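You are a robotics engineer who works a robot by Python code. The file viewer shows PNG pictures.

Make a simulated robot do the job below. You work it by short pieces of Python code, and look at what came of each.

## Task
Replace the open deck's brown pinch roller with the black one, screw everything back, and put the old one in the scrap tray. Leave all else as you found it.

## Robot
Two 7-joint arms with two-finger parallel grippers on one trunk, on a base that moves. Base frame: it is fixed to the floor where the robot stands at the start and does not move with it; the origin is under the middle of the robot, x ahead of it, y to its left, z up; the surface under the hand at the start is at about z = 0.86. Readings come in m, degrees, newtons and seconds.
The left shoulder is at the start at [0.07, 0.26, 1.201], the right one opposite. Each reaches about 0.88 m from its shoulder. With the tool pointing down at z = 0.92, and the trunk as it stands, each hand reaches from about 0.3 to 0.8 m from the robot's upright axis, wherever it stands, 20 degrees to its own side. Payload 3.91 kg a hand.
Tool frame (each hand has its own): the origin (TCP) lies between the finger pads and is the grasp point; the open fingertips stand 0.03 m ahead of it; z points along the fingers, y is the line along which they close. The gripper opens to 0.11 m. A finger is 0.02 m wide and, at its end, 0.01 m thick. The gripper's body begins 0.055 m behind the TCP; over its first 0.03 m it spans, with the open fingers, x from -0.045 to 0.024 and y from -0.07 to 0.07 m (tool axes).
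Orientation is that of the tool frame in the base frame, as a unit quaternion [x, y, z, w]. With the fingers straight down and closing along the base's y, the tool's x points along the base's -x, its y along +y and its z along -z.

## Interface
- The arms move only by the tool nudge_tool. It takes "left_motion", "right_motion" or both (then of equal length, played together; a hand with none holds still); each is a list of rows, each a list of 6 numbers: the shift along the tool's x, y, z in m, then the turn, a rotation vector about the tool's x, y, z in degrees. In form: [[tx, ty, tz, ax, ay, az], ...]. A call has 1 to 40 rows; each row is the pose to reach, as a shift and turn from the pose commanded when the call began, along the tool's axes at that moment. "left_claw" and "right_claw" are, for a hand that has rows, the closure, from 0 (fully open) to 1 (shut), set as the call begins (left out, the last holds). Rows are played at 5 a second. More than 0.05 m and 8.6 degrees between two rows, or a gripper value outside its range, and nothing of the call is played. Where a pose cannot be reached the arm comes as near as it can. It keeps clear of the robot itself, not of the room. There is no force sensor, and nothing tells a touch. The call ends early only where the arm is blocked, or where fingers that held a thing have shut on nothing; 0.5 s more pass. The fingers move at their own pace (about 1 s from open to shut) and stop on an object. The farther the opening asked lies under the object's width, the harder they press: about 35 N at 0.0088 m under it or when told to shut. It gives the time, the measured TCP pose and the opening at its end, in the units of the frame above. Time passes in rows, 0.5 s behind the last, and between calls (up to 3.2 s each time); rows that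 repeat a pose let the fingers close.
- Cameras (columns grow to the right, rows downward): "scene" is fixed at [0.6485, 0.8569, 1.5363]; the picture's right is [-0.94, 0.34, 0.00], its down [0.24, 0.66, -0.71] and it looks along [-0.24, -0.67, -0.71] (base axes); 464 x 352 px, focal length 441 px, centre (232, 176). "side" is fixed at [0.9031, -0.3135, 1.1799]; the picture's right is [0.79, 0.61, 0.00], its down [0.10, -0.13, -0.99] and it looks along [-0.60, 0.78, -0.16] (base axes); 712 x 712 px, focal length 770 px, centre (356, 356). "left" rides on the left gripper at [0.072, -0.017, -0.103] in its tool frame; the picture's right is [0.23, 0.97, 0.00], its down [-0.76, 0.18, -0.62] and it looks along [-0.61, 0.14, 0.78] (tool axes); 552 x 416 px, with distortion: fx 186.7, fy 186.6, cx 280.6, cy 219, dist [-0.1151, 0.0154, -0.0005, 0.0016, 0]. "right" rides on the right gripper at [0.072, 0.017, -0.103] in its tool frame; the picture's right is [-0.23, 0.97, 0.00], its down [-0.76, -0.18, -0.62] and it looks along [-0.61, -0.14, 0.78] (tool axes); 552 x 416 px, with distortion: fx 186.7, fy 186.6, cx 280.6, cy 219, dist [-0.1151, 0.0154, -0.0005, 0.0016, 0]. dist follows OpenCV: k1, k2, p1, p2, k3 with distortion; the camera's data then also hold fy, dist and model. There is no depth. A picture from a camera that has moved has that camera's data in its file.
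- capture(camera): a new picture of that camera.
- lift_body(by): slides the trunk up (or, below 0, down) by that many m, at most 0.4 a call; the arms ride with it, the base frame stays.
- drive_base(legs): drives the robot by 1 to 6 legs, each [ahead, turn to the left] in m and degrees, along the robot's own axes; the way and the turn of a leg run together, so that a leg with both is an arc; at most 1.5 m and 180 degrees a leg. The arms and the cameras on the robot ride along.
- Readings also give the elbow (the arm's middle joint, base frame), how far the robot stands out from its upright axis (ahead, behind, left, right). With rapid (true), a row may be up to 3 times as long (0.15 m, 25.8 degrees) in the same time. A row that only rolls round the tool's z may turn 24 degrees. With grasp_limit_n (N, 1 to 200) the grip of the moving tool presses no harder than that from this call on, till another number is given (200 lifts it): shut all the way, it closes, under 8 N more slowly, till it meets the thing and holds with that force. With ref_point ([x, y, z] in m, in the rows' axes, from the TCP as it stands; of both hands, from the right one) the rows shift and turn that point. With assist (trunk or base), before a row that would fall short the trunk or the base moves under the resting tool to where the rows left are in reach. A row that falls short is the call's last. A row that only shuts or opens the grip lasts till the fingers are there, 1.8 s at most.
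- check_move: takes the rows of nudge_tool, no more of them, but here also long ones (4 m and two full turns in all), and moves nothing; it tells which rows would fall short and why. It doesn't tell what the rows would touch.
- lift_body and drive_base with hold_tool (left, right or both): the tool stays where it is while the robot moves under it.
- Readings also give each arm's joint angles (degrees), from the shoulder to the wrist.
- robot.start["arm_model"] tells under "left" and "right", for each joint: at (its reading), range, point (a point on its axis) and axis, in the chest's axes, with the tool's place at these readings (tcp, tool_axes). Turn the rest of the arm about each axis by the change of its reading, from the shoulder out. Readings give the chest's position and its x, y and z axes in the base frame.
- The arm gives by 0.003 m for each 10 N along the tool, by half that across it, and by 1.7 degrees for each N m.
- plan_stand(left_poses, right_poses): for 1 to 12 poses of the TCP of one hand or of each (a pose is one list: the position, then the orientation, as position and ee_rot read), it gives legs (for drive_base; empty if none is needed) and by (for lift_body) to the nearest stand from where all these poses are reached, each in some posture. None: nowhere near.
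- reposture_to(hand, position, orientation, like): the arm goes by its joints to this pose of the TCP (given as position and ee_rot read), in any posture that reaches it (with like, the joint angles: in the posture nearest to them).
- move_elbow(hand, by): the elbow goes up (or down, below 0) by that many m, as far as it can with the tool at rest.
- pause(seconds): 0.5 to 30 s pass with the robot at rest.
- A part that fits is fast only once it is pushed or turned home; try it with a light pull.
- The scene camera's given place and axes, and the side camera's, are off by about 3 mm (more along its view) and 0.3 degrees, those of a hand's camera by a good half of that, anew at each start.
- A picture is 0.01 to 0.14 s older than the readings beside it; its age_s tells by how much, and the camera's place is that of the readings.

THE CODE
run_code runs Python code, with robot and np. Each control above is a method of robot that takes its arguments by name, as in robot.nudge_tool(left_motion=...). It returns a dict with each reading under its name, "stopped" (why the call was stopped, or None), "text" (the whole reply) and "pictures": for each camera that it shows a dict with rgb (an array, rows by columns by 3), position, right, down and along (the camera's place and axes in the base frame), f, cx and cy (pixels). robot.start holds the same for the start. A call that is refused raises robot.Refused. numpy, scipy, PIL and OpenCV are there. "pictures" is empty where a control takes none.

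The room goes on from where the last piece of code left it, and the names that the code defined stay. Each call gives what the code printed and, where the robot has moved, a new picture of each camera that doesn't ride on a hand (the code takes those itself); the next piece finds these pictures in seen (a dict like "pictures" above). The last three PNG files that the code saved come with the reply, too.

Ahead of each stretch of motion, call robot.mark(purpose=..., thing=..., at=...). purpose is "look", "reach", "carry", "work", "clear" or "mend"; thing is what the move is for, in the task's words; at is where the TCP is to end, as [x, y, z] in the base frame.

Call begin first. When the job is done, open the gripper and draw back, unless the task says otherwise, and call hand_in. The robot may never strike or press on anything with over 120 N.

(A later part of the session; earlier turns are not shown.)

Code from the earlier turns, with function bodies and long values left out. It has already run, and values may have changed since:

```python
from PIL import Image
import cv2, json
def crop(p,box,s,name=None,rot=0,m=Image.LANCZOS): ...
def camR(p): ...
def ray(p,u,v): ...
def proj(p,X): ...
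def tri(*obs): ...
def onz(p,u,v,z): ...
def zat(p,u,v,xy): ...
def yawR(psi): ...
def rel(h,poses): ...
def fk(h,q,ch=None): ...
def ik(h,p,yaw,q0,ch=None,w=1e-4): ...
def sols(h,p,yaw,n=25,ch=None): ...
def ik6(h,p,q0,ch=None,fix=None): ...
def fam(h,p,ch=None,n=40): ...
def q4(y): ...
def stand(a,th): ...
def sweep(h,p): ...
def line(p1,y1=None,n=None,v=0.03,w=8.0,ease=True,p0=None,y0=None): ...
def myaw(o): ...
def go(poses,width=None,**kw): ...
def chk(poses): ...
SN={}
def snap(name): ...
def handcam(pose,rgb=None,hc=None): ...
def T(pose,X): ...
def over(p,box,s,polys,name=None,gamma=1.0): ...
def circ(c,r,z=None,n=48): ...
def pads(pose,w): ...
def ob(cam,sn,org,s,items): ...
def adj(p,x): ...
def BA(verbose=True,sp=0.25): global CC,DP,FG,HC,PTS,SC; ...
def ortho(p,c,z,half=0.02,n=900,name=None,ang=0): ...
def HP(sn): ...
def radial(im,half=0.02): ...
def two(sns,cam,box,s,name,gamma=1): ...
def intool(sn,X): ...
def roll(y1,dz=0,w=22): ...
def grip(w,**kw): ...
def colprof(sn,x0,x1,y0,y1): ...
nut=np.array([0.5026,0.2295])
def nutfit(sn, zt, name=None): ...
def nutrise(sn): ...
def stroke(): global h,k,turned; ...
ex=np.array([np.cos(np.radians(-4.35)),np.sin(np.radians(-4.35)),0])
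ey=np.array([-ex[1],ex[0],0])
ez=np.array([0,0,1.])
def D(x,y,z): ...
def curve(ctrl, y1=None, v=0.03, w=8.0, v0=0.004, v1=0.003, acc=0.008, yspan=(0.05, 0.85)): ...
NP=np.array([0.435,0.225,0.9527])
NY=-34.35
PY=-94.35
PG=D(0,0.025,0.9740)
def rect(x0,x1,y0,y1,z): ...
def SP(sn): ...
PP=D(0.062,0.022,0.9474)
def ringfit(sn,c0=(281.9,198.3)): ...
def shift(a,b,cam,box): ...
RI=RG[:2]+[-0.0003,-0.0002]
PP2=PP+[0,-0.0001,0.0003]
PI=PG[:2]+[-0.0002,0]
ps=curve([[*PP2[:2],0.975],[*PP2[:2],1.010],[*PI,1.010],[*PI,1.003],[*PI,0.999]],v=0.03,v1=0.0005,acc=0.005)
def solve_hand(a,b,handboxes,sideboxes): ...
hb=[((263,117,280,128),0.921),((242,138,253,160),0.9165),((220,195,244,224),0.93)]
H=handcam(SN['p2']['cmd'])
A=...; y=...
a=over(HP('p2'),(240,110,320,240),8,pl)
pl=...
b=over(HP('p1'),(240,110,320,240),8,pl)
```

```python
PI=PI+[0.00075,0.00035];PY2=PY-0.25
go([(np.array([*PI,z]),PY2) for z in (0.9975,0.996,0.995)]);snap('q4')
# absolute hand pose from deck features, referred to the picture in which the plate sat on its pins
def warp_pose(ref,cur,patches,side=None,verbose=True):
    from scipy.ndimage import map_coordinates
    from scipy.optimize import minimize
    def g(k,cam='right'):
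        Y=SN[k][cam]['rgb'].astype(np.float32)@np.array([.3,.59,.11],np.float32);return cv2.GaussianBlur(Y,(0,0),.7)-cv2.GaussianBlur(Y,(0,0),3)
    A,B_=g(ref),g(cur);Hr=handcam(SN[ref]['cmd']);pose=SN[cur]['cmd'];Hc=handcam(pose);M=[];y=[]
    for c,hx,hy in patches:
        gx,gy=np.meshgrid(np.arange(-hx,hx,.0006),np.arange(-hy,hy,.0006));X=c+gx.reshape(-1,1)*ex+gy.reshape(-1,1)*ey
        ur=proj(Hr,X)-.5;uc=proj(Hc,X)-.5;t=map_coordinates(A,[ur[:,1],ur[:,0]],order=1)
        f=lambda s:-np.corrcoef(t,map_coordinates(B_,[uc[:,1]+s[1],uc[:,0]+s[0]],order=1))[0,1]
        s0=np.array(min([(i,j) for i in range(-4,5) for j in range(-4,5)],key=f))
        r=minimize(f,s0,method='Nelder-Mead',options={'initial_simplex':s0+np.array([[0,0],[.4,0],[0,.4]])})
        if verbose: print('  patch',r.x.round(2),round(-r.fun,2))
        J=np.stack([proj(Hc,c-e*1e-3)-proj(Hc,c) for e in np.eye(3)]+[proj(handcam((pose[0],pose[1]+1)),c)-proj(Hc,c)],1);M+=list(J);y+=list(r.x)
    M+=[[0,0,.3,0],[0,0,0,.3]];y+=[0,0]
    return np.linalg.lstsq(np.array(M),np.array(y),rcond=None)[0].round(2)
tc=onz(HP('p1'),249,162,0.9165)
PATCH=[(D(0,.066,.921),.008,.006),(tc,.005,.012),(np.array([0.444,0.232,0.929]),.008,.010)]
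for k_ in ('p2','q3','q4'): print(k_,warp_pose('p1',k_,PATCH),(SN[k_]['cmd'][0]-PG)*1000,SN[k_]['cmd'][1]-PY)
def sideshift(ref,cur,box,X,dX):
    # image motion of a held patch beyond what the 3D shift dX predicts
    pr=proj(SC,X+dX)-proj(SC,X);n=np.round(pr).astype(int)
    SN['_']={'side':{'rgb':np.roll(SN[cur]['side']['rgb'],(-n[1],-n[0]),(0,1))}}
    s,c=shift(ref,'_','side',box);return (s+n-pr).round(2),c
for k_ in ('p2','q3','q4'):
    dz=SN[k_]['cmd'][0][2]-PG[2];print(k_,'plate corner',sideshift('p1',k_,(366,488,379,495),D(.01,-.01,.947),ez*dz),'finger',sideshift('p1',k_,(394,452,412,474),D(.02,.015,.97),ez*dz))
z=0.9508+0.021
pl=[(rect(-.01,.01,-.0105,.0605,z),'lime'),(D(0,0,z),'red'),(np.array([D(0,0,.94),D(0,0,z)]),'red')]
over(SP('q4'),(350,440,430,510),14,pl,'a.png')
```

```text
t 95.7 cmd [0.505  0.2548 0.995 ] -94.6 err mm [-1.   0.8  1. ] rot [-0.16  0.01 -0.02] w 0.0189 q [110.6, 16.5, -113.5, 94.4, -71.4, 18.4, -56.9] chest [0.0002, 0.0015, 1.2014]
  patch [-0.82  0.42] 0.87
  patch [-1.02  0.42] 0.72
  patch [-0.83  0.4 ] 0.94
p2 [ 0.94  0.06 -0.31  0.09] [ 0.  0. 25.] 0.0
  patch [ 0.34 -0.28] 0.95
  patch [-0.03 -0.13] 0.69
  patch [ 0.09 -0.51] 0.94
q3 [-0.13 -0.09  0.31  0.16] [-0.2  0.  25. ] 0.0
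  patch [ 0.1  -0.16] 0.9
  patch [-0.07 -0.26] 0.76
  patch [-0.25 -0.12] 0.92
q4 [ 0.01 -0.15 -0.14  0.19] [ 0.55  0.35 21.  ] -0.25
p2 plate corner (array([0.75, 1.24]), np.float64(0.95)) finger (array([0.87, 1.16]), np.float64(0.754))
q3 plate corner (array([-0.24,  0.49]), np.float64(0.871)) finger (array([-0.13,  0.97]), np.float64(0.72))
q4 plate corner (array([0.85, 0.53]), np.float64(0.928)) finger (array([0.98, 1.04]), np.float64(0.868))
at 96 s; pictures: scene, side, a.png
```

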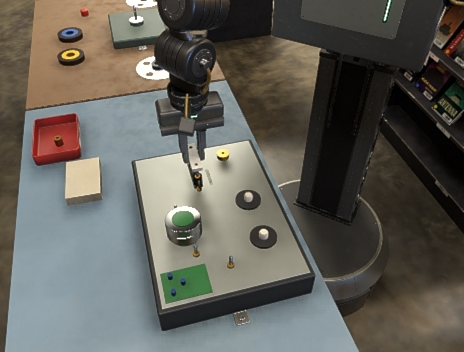

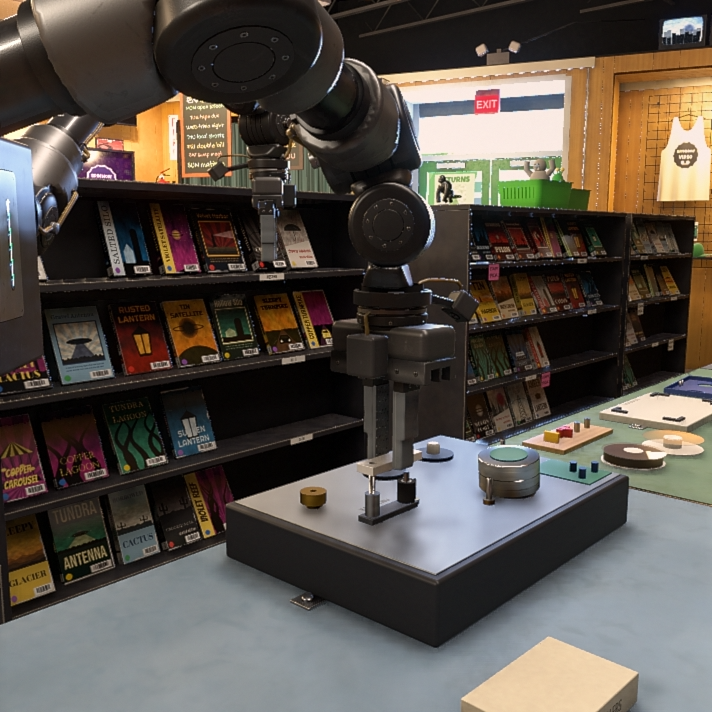

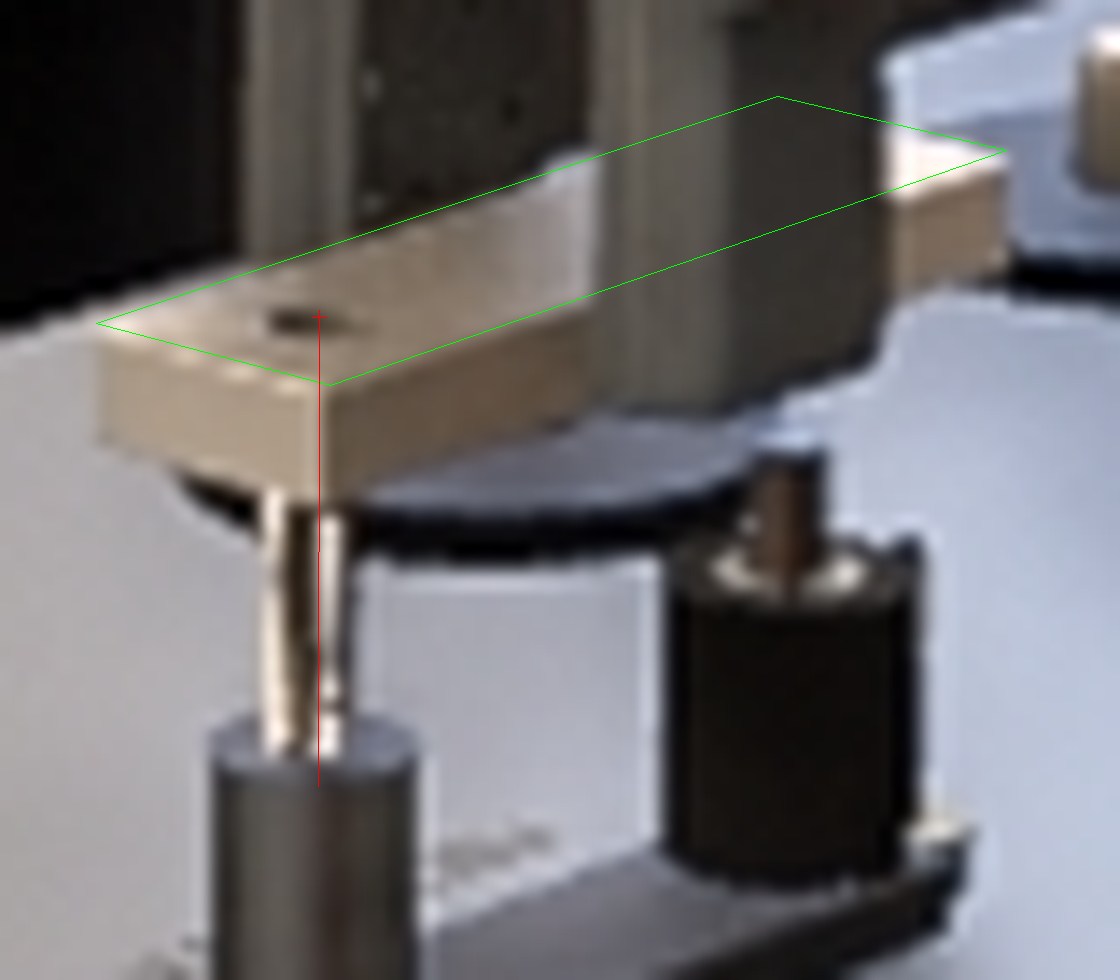

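```python
PI=PI+[-0.0006,0.0]
go([(np.array([*PI,z]),PY2) for z in (0.9945,0.9935,0.992,0.990,0.988,0.986,0.9845)]);snap('q5')
k_='q5';print(warp_pose('p1',k_,PATCH),(SN[k_]['cmd'][0]-PG)*1000)
dz=SN[k_]['cmd'][0][2]-PG[2];print('plate corner',sideshift('p1',k_,(366,488,379,495),D(.01,-.01,.947),ez*dz),'finger',sideshift('p1',k_,(394,452,412,474),D(.02,.015,.97),ez*dz))
for bx in ((266,155,282,171),(282,212,294,224)): print('in hand',shift('q3','q5','right',bx))
z=0.9508+dz
over(SP('q5'),(350,445,430,515),14,[(rect(-.01,.01,-.0105,.0605,z),'lime')],'a.png')
two(['p1','q5'],'right',(230,110,330,240),8,'b.png',.8)
```

```text
t 97.4 cmd [0.5044 0.2548 0.9845] -94.6 err mm [1.3 1.3 0. ] rot [-0.32  0.01 -0.02] w 0.0189 q [109.5, 16.4, -113.8, 94.3, -70.9, 17.4, -56.8] chest [0.0002, 0.0014, 1.2014]
  patch [-0.47  0.34] 0.97
  patch [-0.51  0.14] 0.89
  patch [-0.45  0.1 ] 0.92
[0.54 0.11 0.08 0.09] [-0.05  0.35 10.5 ]
plate corner (array([0.77, 0.56]), np.float64(0.912)) finger (array([0.86, 0.53]), np.float64(0.87))
in hand (array([-0.01,  0.04]), np.float64(0.927))
in hand (array([ 1.56, -3.62]), np.float64(0.323))
at 97 s; pictures: scene, side, a.png, b.png
```

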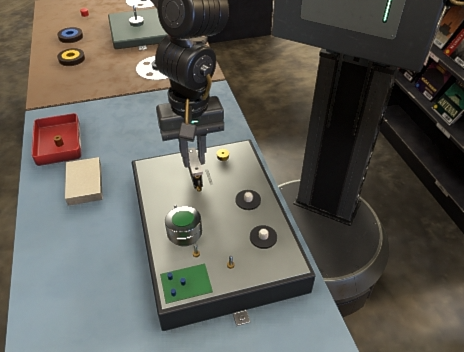

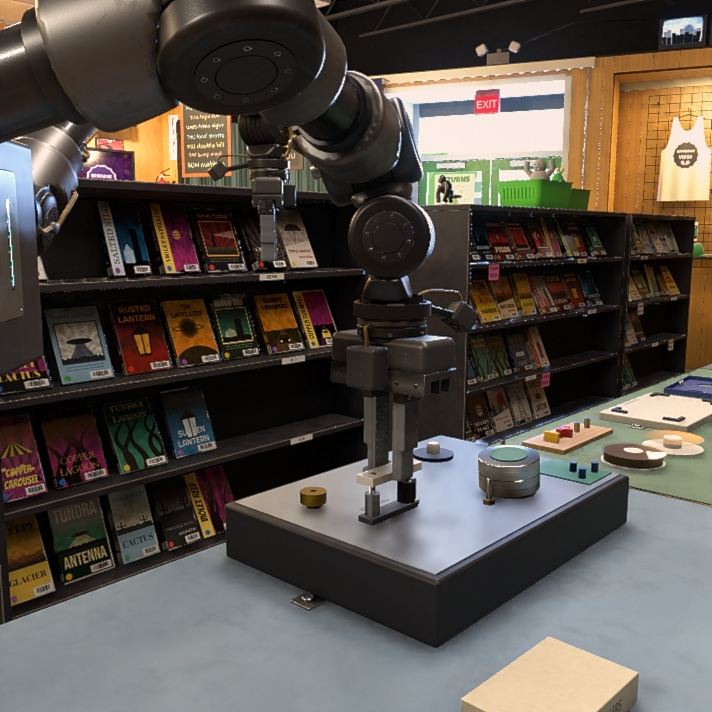

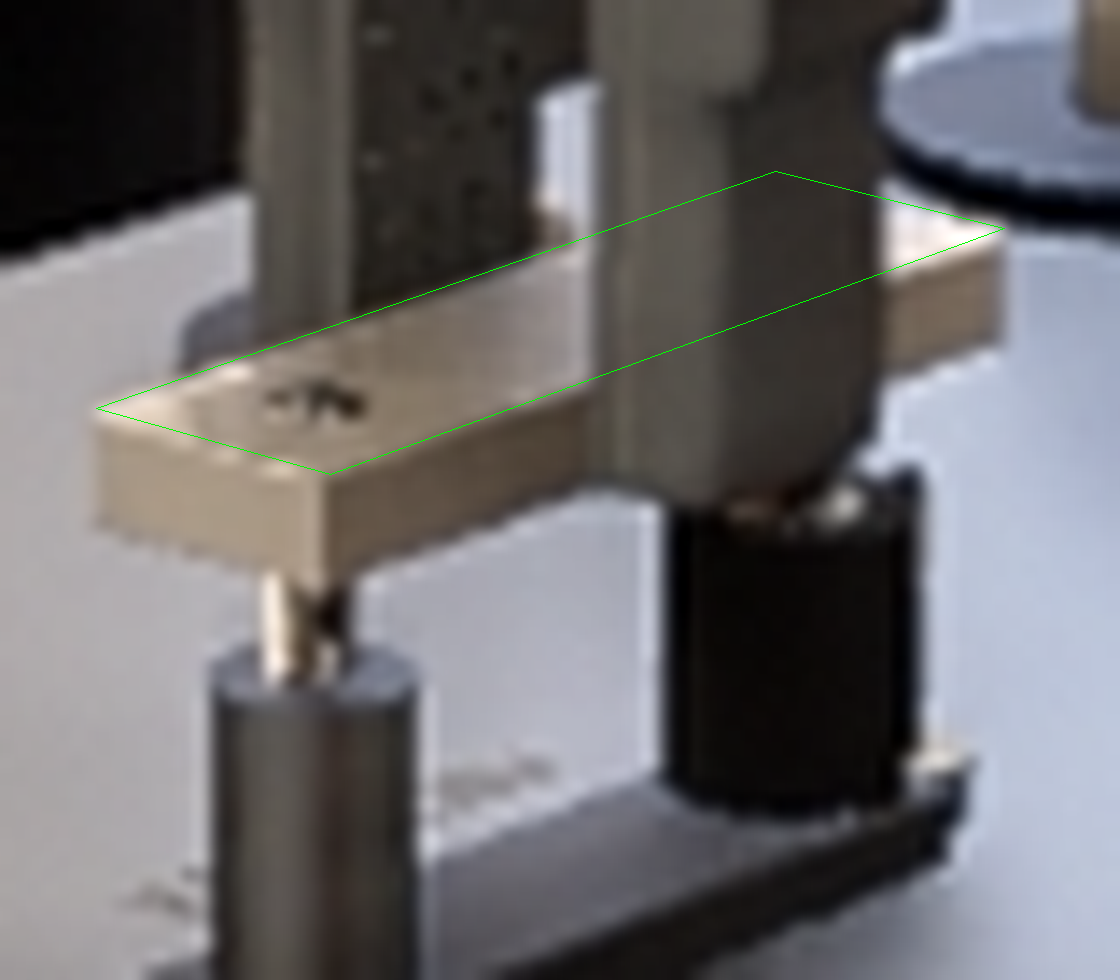

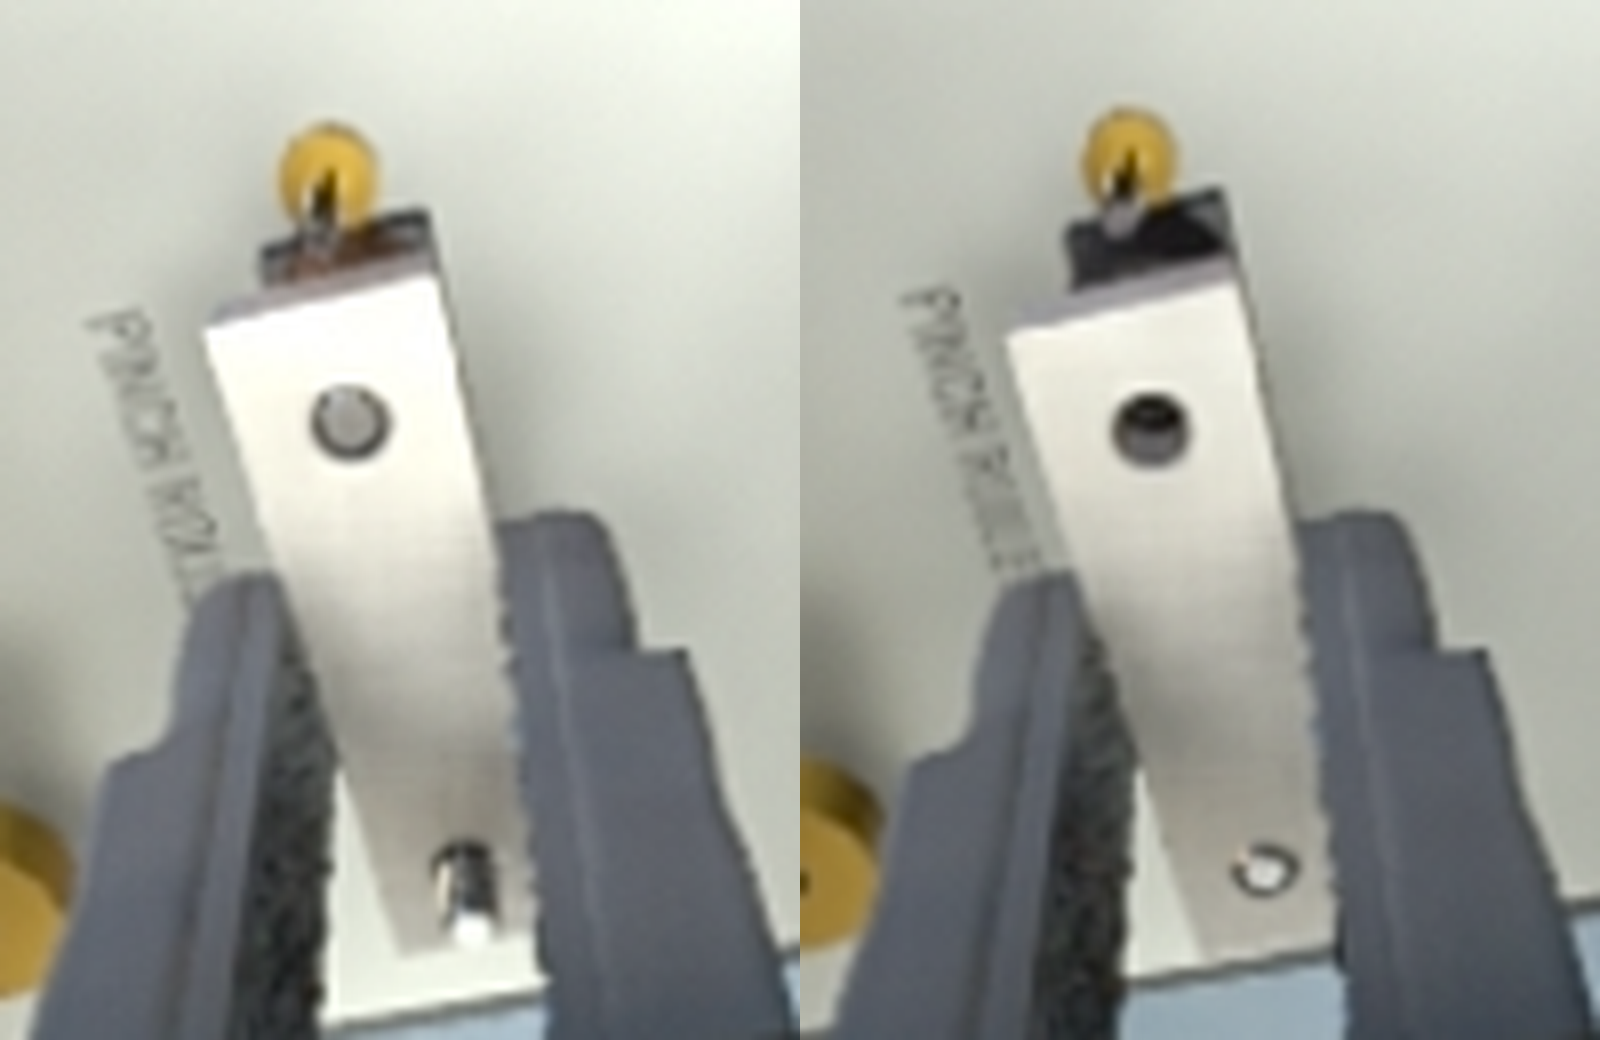

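```python
PI=PI+[-0.00025,0.0]
go([(np.array([*PI,z]),PY2) for z in (0.9835,0.9822,0.9808,0.979,0.977,0.975,0.9738,0.9732)]);snap('q6')
k_='q6';print(warp_pose('p1',k_,PATCH),(SN[k_]['cmd'][0]-PG)*1000)
print('plate corner',sideshift('p1',k_,(366,488,379,495),D(.01,-.01,.947),ez*0),shift('p1','q6','side',(414,468,425,484)))
two(['p1','q6'],'side',(350,450,430,520),10,'a.png',.8)
two(['p1','q6'],'right',(230,110,330,240),8,'b.png',.8)
```

```text
t 99.4 cmd [0.5042 0.2548 0.9732] -94.6 err mm [0.5 0.8 1.6] rot [-0.32  0.01 -0.02] w 0.0189 q [108.4, 16.4, -114.1, 94.4, -70.3, 16.2, -56.7] chest [0.0001, 0.0014, 1.2015]
  patch [-0.67 -0.58] 0.94
  patch [-0.46 -0.58] 0.98
  patch [-0.55 -0.76] 0.99
[ 0.41 -0.48  0.55  0.08] [-0.3   0.35 -0.8 ]
plate corner (array([0.15, 0.2 ]), np.float64(0.954)) (array([ 0.09, -0.17]), np.float64(0.988))
at 99 s; pictures: scene, side, a.png, b.png
```

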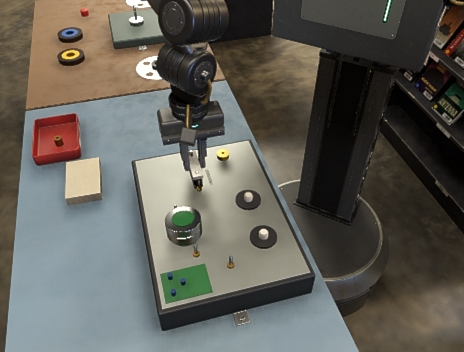

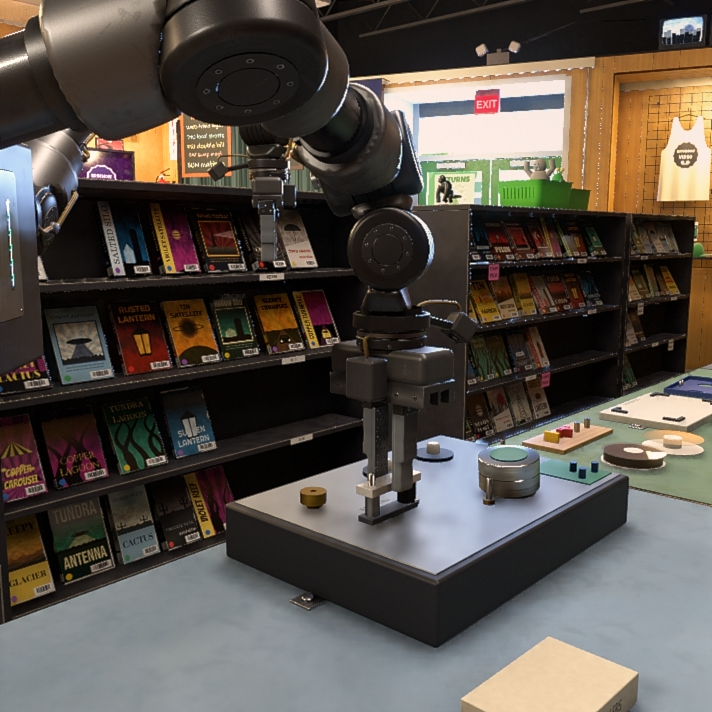

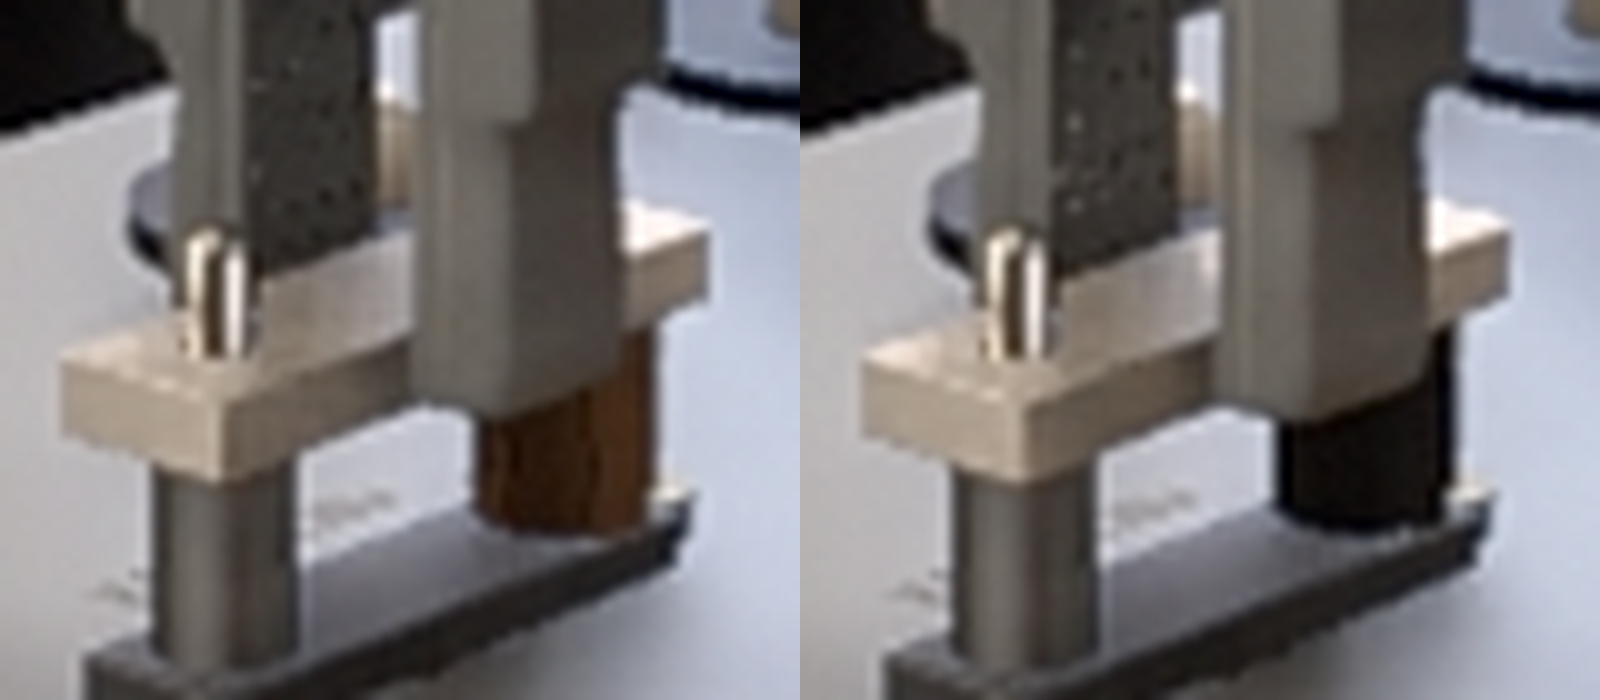

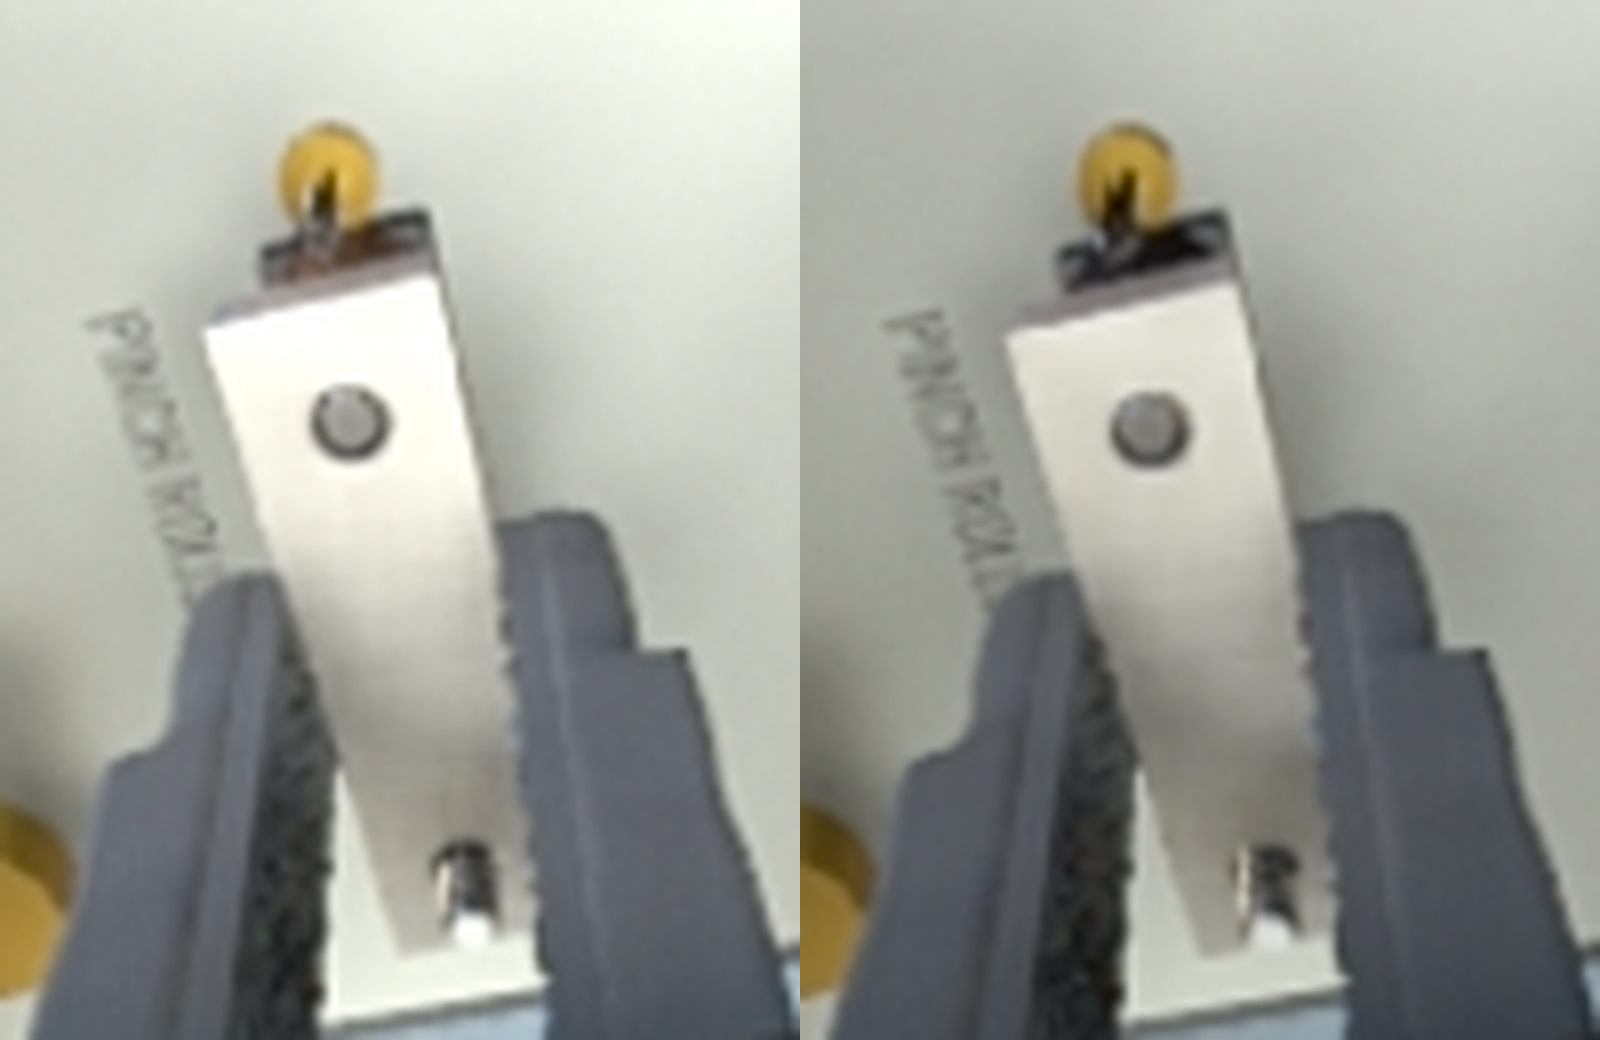

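```python
robot.mark(purpose='clear',thing="keeper plate",at=[*map(float,PI),0.9732])
grip(0.036);snap('q7')
NP2=NP+[0,0,0.0002]
robot.mark(purpose='reach',thing="thumb nut",at=list(map(float,NP2)))
ps=curve([[*PI,0.99],[*PI,1.006],[*NP[:2],1.006],[*NP[:2],0.98],NP2],NY,yspan=(0.2,0.8),v1=0.001,acc=0.006);print(len(ps))
go(ps);snap('m0')
print(shift('np','m0','right',(274,189,290,203)),shift('np','npo','right',(274,189,290,203)))
two(['np','m0'],'right',(240,160,320,240),10,'a.png',.8)
two(['np','m0'],'side',(350,460,430,530),10,'b.png',.8)
print(shift('np','m0','side',(354,478,392,496)),shift('np','m0','side',(398,466,425,481)))
```

```text
t 100.2 cmd [0.5042 0.2548 0.9732] -94.6 err mm [-1.2  0.3  1.9] rot [ 0.07 -0.25  0.14] w 0.0356 q [108.3, 16.6, -114.0, 94.9, -70.1, 15.6, -56.4] chest [0.0002, 0.0015, 1.2014]
15
t 103.5 cmd [0.435  0.225  0.9529] -34.4 err mm [-1.1  1.   0.2] rot [0.   0.   0.02] w 0.0356 q [110.0, 15.1, -116.7, 111.1, -63.5, 10.6, -100.1] chest [0.0003, 0.0015, 1.2016]
(array([0.02, 0.27]), np.float64(0.991)) (array([-0.3 ,  0.26]), np.float64(0.991))
(array([-0.07, -0.  ]), np.float64(0.985)) (array([-0.2 ,  0.33]), np.float64(0.966))
at 104 s; pictures: scene, side, a.png, b.png
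```

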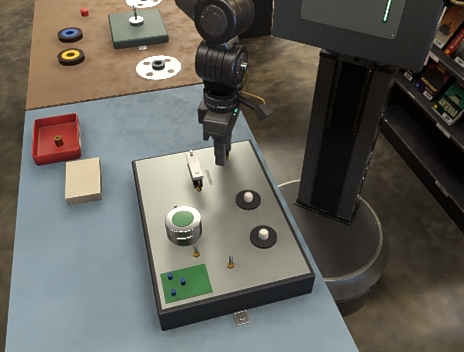

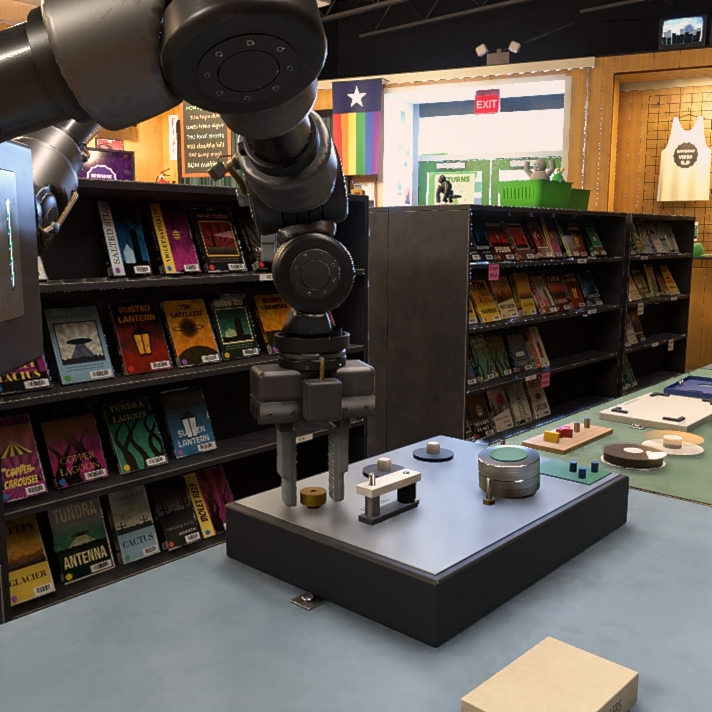

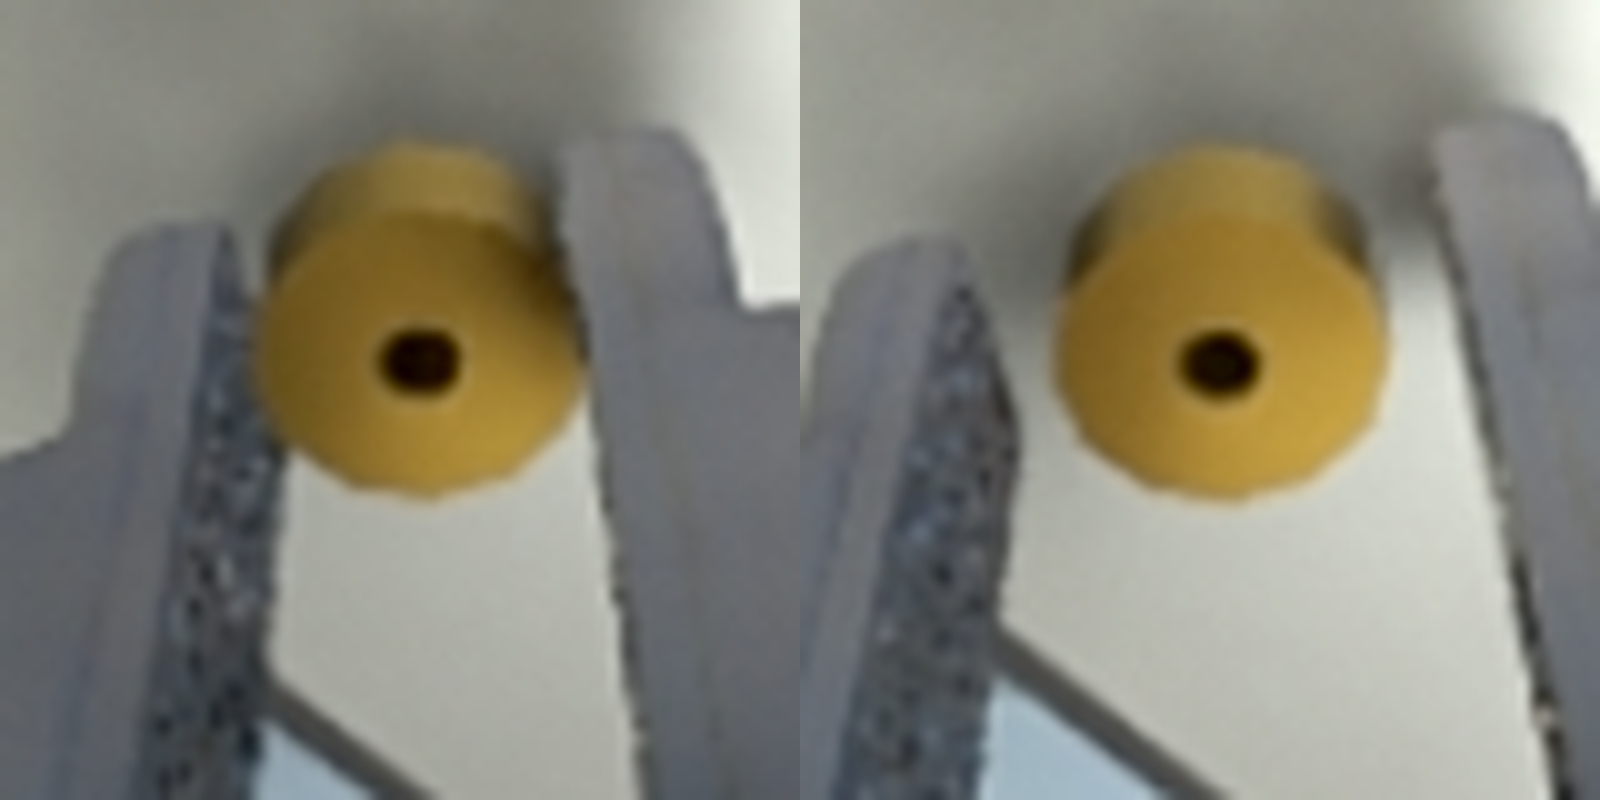

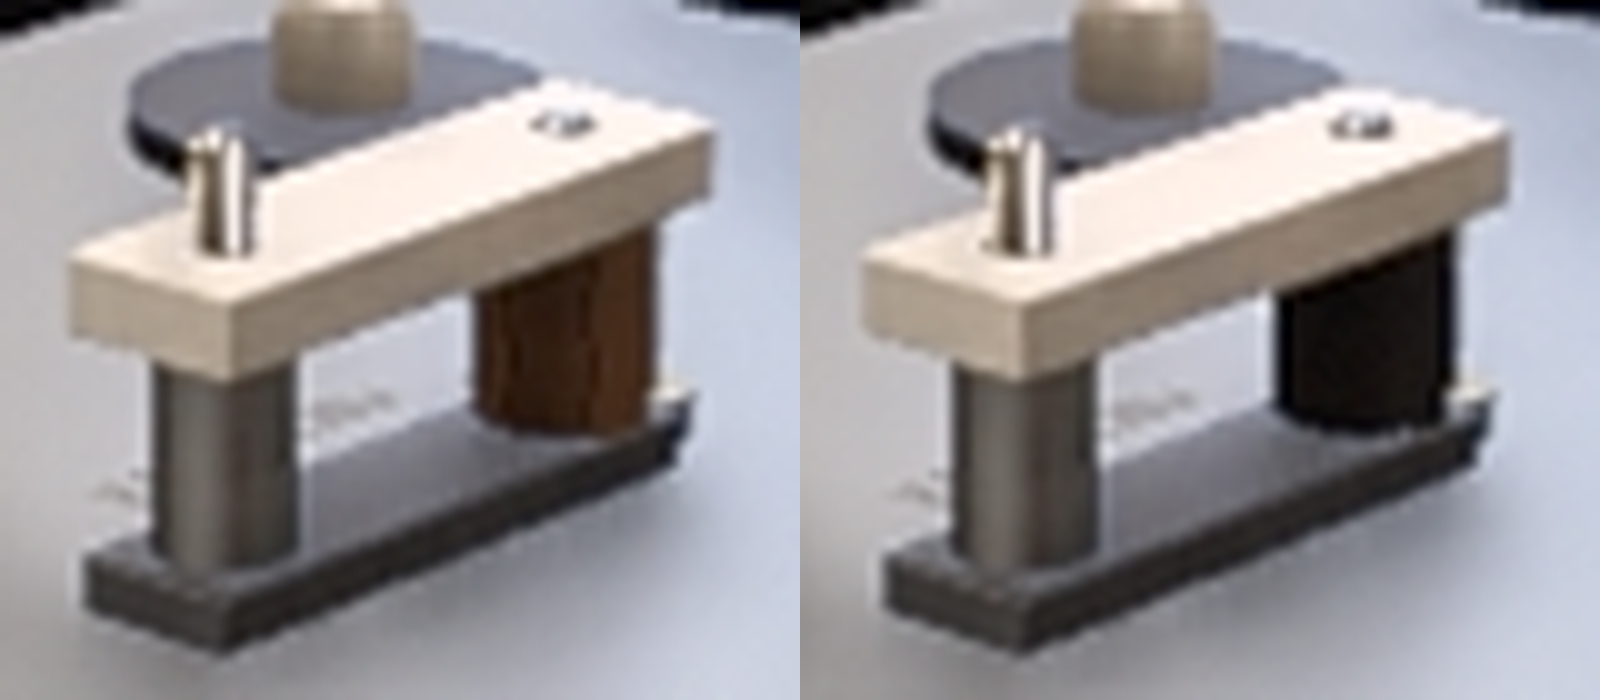

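```python
grip(0.0);snap('m1')
robot.mark(purpose='carry',thing="thumb nut back onto its stud",at=[*map(float,nut),0.990])
ps=curve([[*NP[:2],0.985],[*NP[:2],1.013],[*nut,1.013],[*nut,1.005],[*nut,1.001]],10.65,yspan=(0.15,0.8),v=0.03,v1=0.0005,acc=0.005);print(len(ps))
go(ps);snap('m2')
print('in hand',shift('nl2','m2','right',(274,189,290,203)))
PATCH2=[(D(0,.05,.9508),.006,.006),(onz(HP('nl2'),317,137,0.9165),.005,.02),(onz(HP('nl2'),369,206,0.921),.008,.008)]
def nutcheck(k_,ref='u6'):
    print(k_,warp_pose(ref,k_,PATCH2),(SN[k_]['cmd'][0]-SN[ref]['cmd'][0])*1000)
    dz=SN[k_]['cmd'][0][2]-SN[ref]['cmd'][0][2];print('   finger',sideshift(ref,k_,(354,440,378,466),D(0,-.02,.97),ez*dz),'nut',sideshift(ref,k_,(377,458,388,472),D(0,0,.96),ez*dz))
for k_ in ('u5','nl1','m2'): nutcheck(k_)
two(['nl1','m2'],'right',(240,140,320,240),10,'a.png',.8)
two(['nl1','m2'],'side',(345,440,405,500),13,'b.png',.7)
```

```text
t 104.3 cmd [0.435  0.225  0.9529] -34.4 err mm [-1.   1.3  0.1] rot [-0.03 -0.11  0.02] w 0.0246 q [110.0, 15.0, -116.8, 111.0, -63.5, 10.6, -100.1] chest [0.0002, 0.0015, 1.2016]
13
t 107.2 cmd [0.5026 0.2295 1.001 ] 10.6 err mm [0.2 0.2 1.6] rot [-0.02  0.23 -0.1 ] w 0.0246 q [117.4, 18.0, -122.6, 102.1, -61.7, 20.8, -157.0] chest [-0.0006, 0.0002, 1.2028]
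in hand (array([0.01, 0.29]), np.float64(0.988))
  patch [0.38 0.73] 0.98
  patch [0.51 0.49] 0.94
  patch [0.27 0.61] 0.99
u5 [-0.35 -0.36 -0.4   0.11] [ 0.      0.     -0.9413]
   finger (array([0.27, 0.63]), np.float64(0.859)) nut (array([-0.35,  0.87]), np.float64(0.892))
  patch [ 0.01 -0.26] 0.97
  patch [ 0.03 -0.2 ] 0.97
  patch [ 0.27 -0.24] 0.96
nl1 [ 0.11 -0.03 -0.01 -0.14] [0.     0.     2.9504]
   finger (array([0.34, 0.31]), np.float64(0.879)) nut (array([0.6 , 0.18]), np.float64(0.857))
  patch [ 0.22 -1.53] 0.91
  patch [ 0.64 -0.98] 0.86
  patch [ 0.78 -1.23] 0.97
m2 [ 0.72 -0.52  0.72 -0.28] [0.     0.     8.0504]
   finger (array([ 0.19, -0.84]), np.float64(0.879)) nut (array([ 0.53, -1.15]), np.float64(0.889))
at 107 s; pictures: scene, side, a.png, b.png
```

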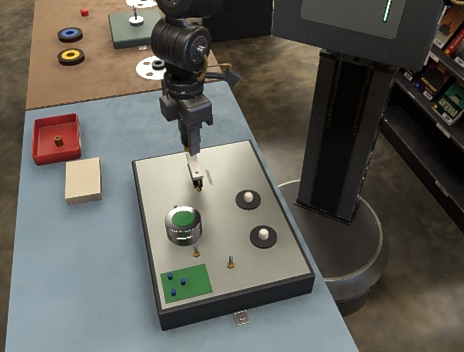

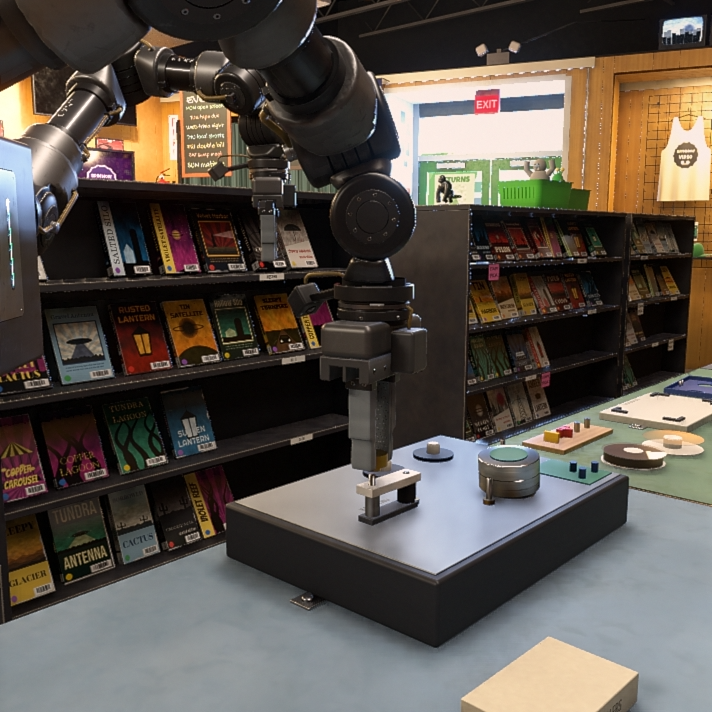

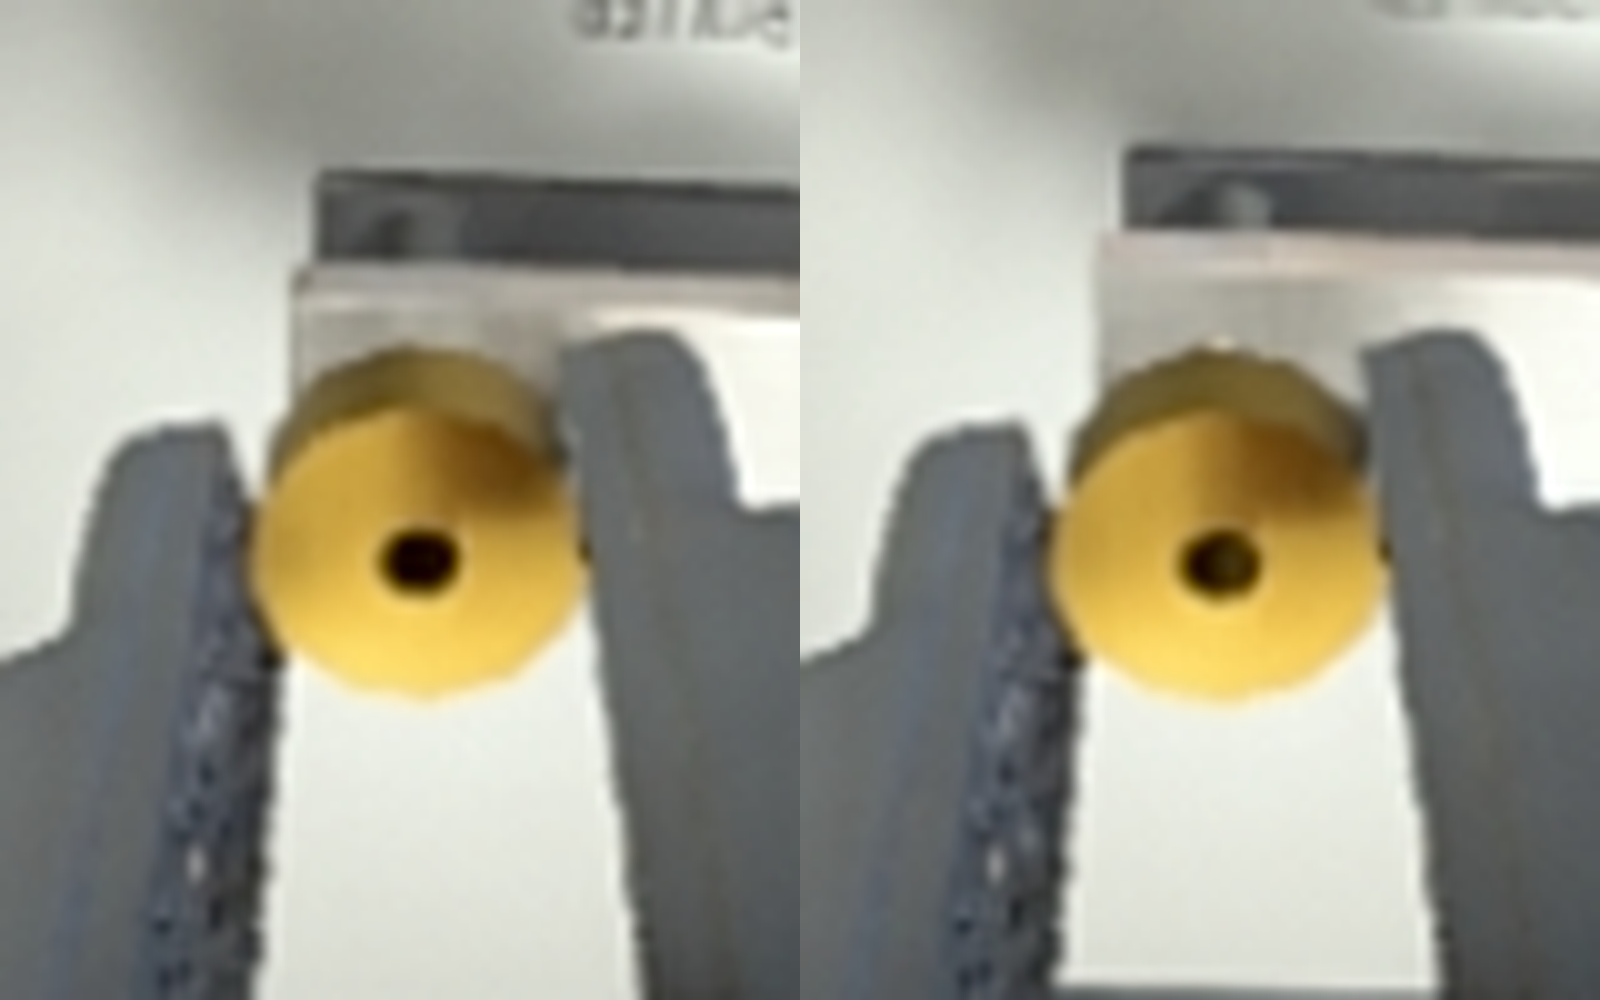

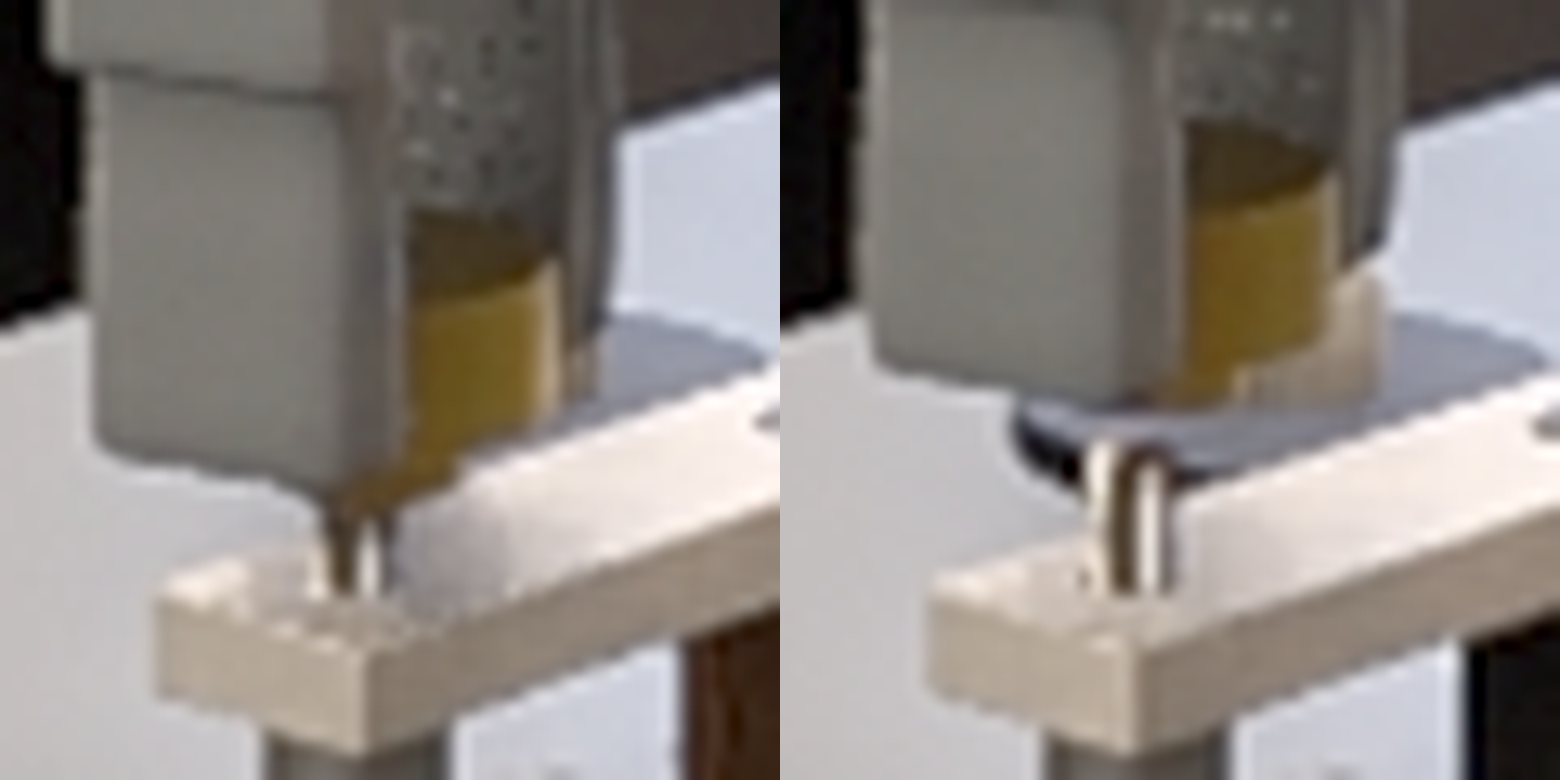

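```python
NI=nut+[-0.0004,0.0003]
go([(np.array([*NI,z]),10.65) for z in (1.000,0.9988,0.9975,0.996,0.994,0.992,0.9905,0.9895)]);snap('m3')
nutcheck('m3');print('rise',nutrise('m3'),'in hand',shift('m2','m3','right',(274,189,290,203)))
two(['u5','m3'],'right',(240,140,320,240),10,'a.png',.8)
two(['u5','m3'],'side',(345,440,405,500),13,'b.png',.7)
```

```text
t 108.9 cmd [0.5022 0.2298 0.9895] 10.7 err mm [-0.8  0.1  1.5] rot [-0.01  0.11 -0.21] w 0.0245 q [116.2, 17.7, -122.8, 101.9, -61.2, 19.7, -156.8] chest [-0.001, -0.0001, 1.2029]
  patch [-0.44 -1.79] 0.92
  patch [ 0.03 -0.91] 0.91
  patch [ 0.24 -1.71] 0.97
m3 [ 0.38 -0.12  1.48 -0.4 ] [-0.4     0.3    -3.4496]
   finger (array([-0.54, -2.45]), np.float64(0.81)) nut (array([-0.4 , -2.48]), np.float64(0.896))
rise 4.246048951048954 in hand (array([-0.08, -0.26]), np.float64(0.987))
at 109 s; pictures: scene, side, a.png, b.png
```

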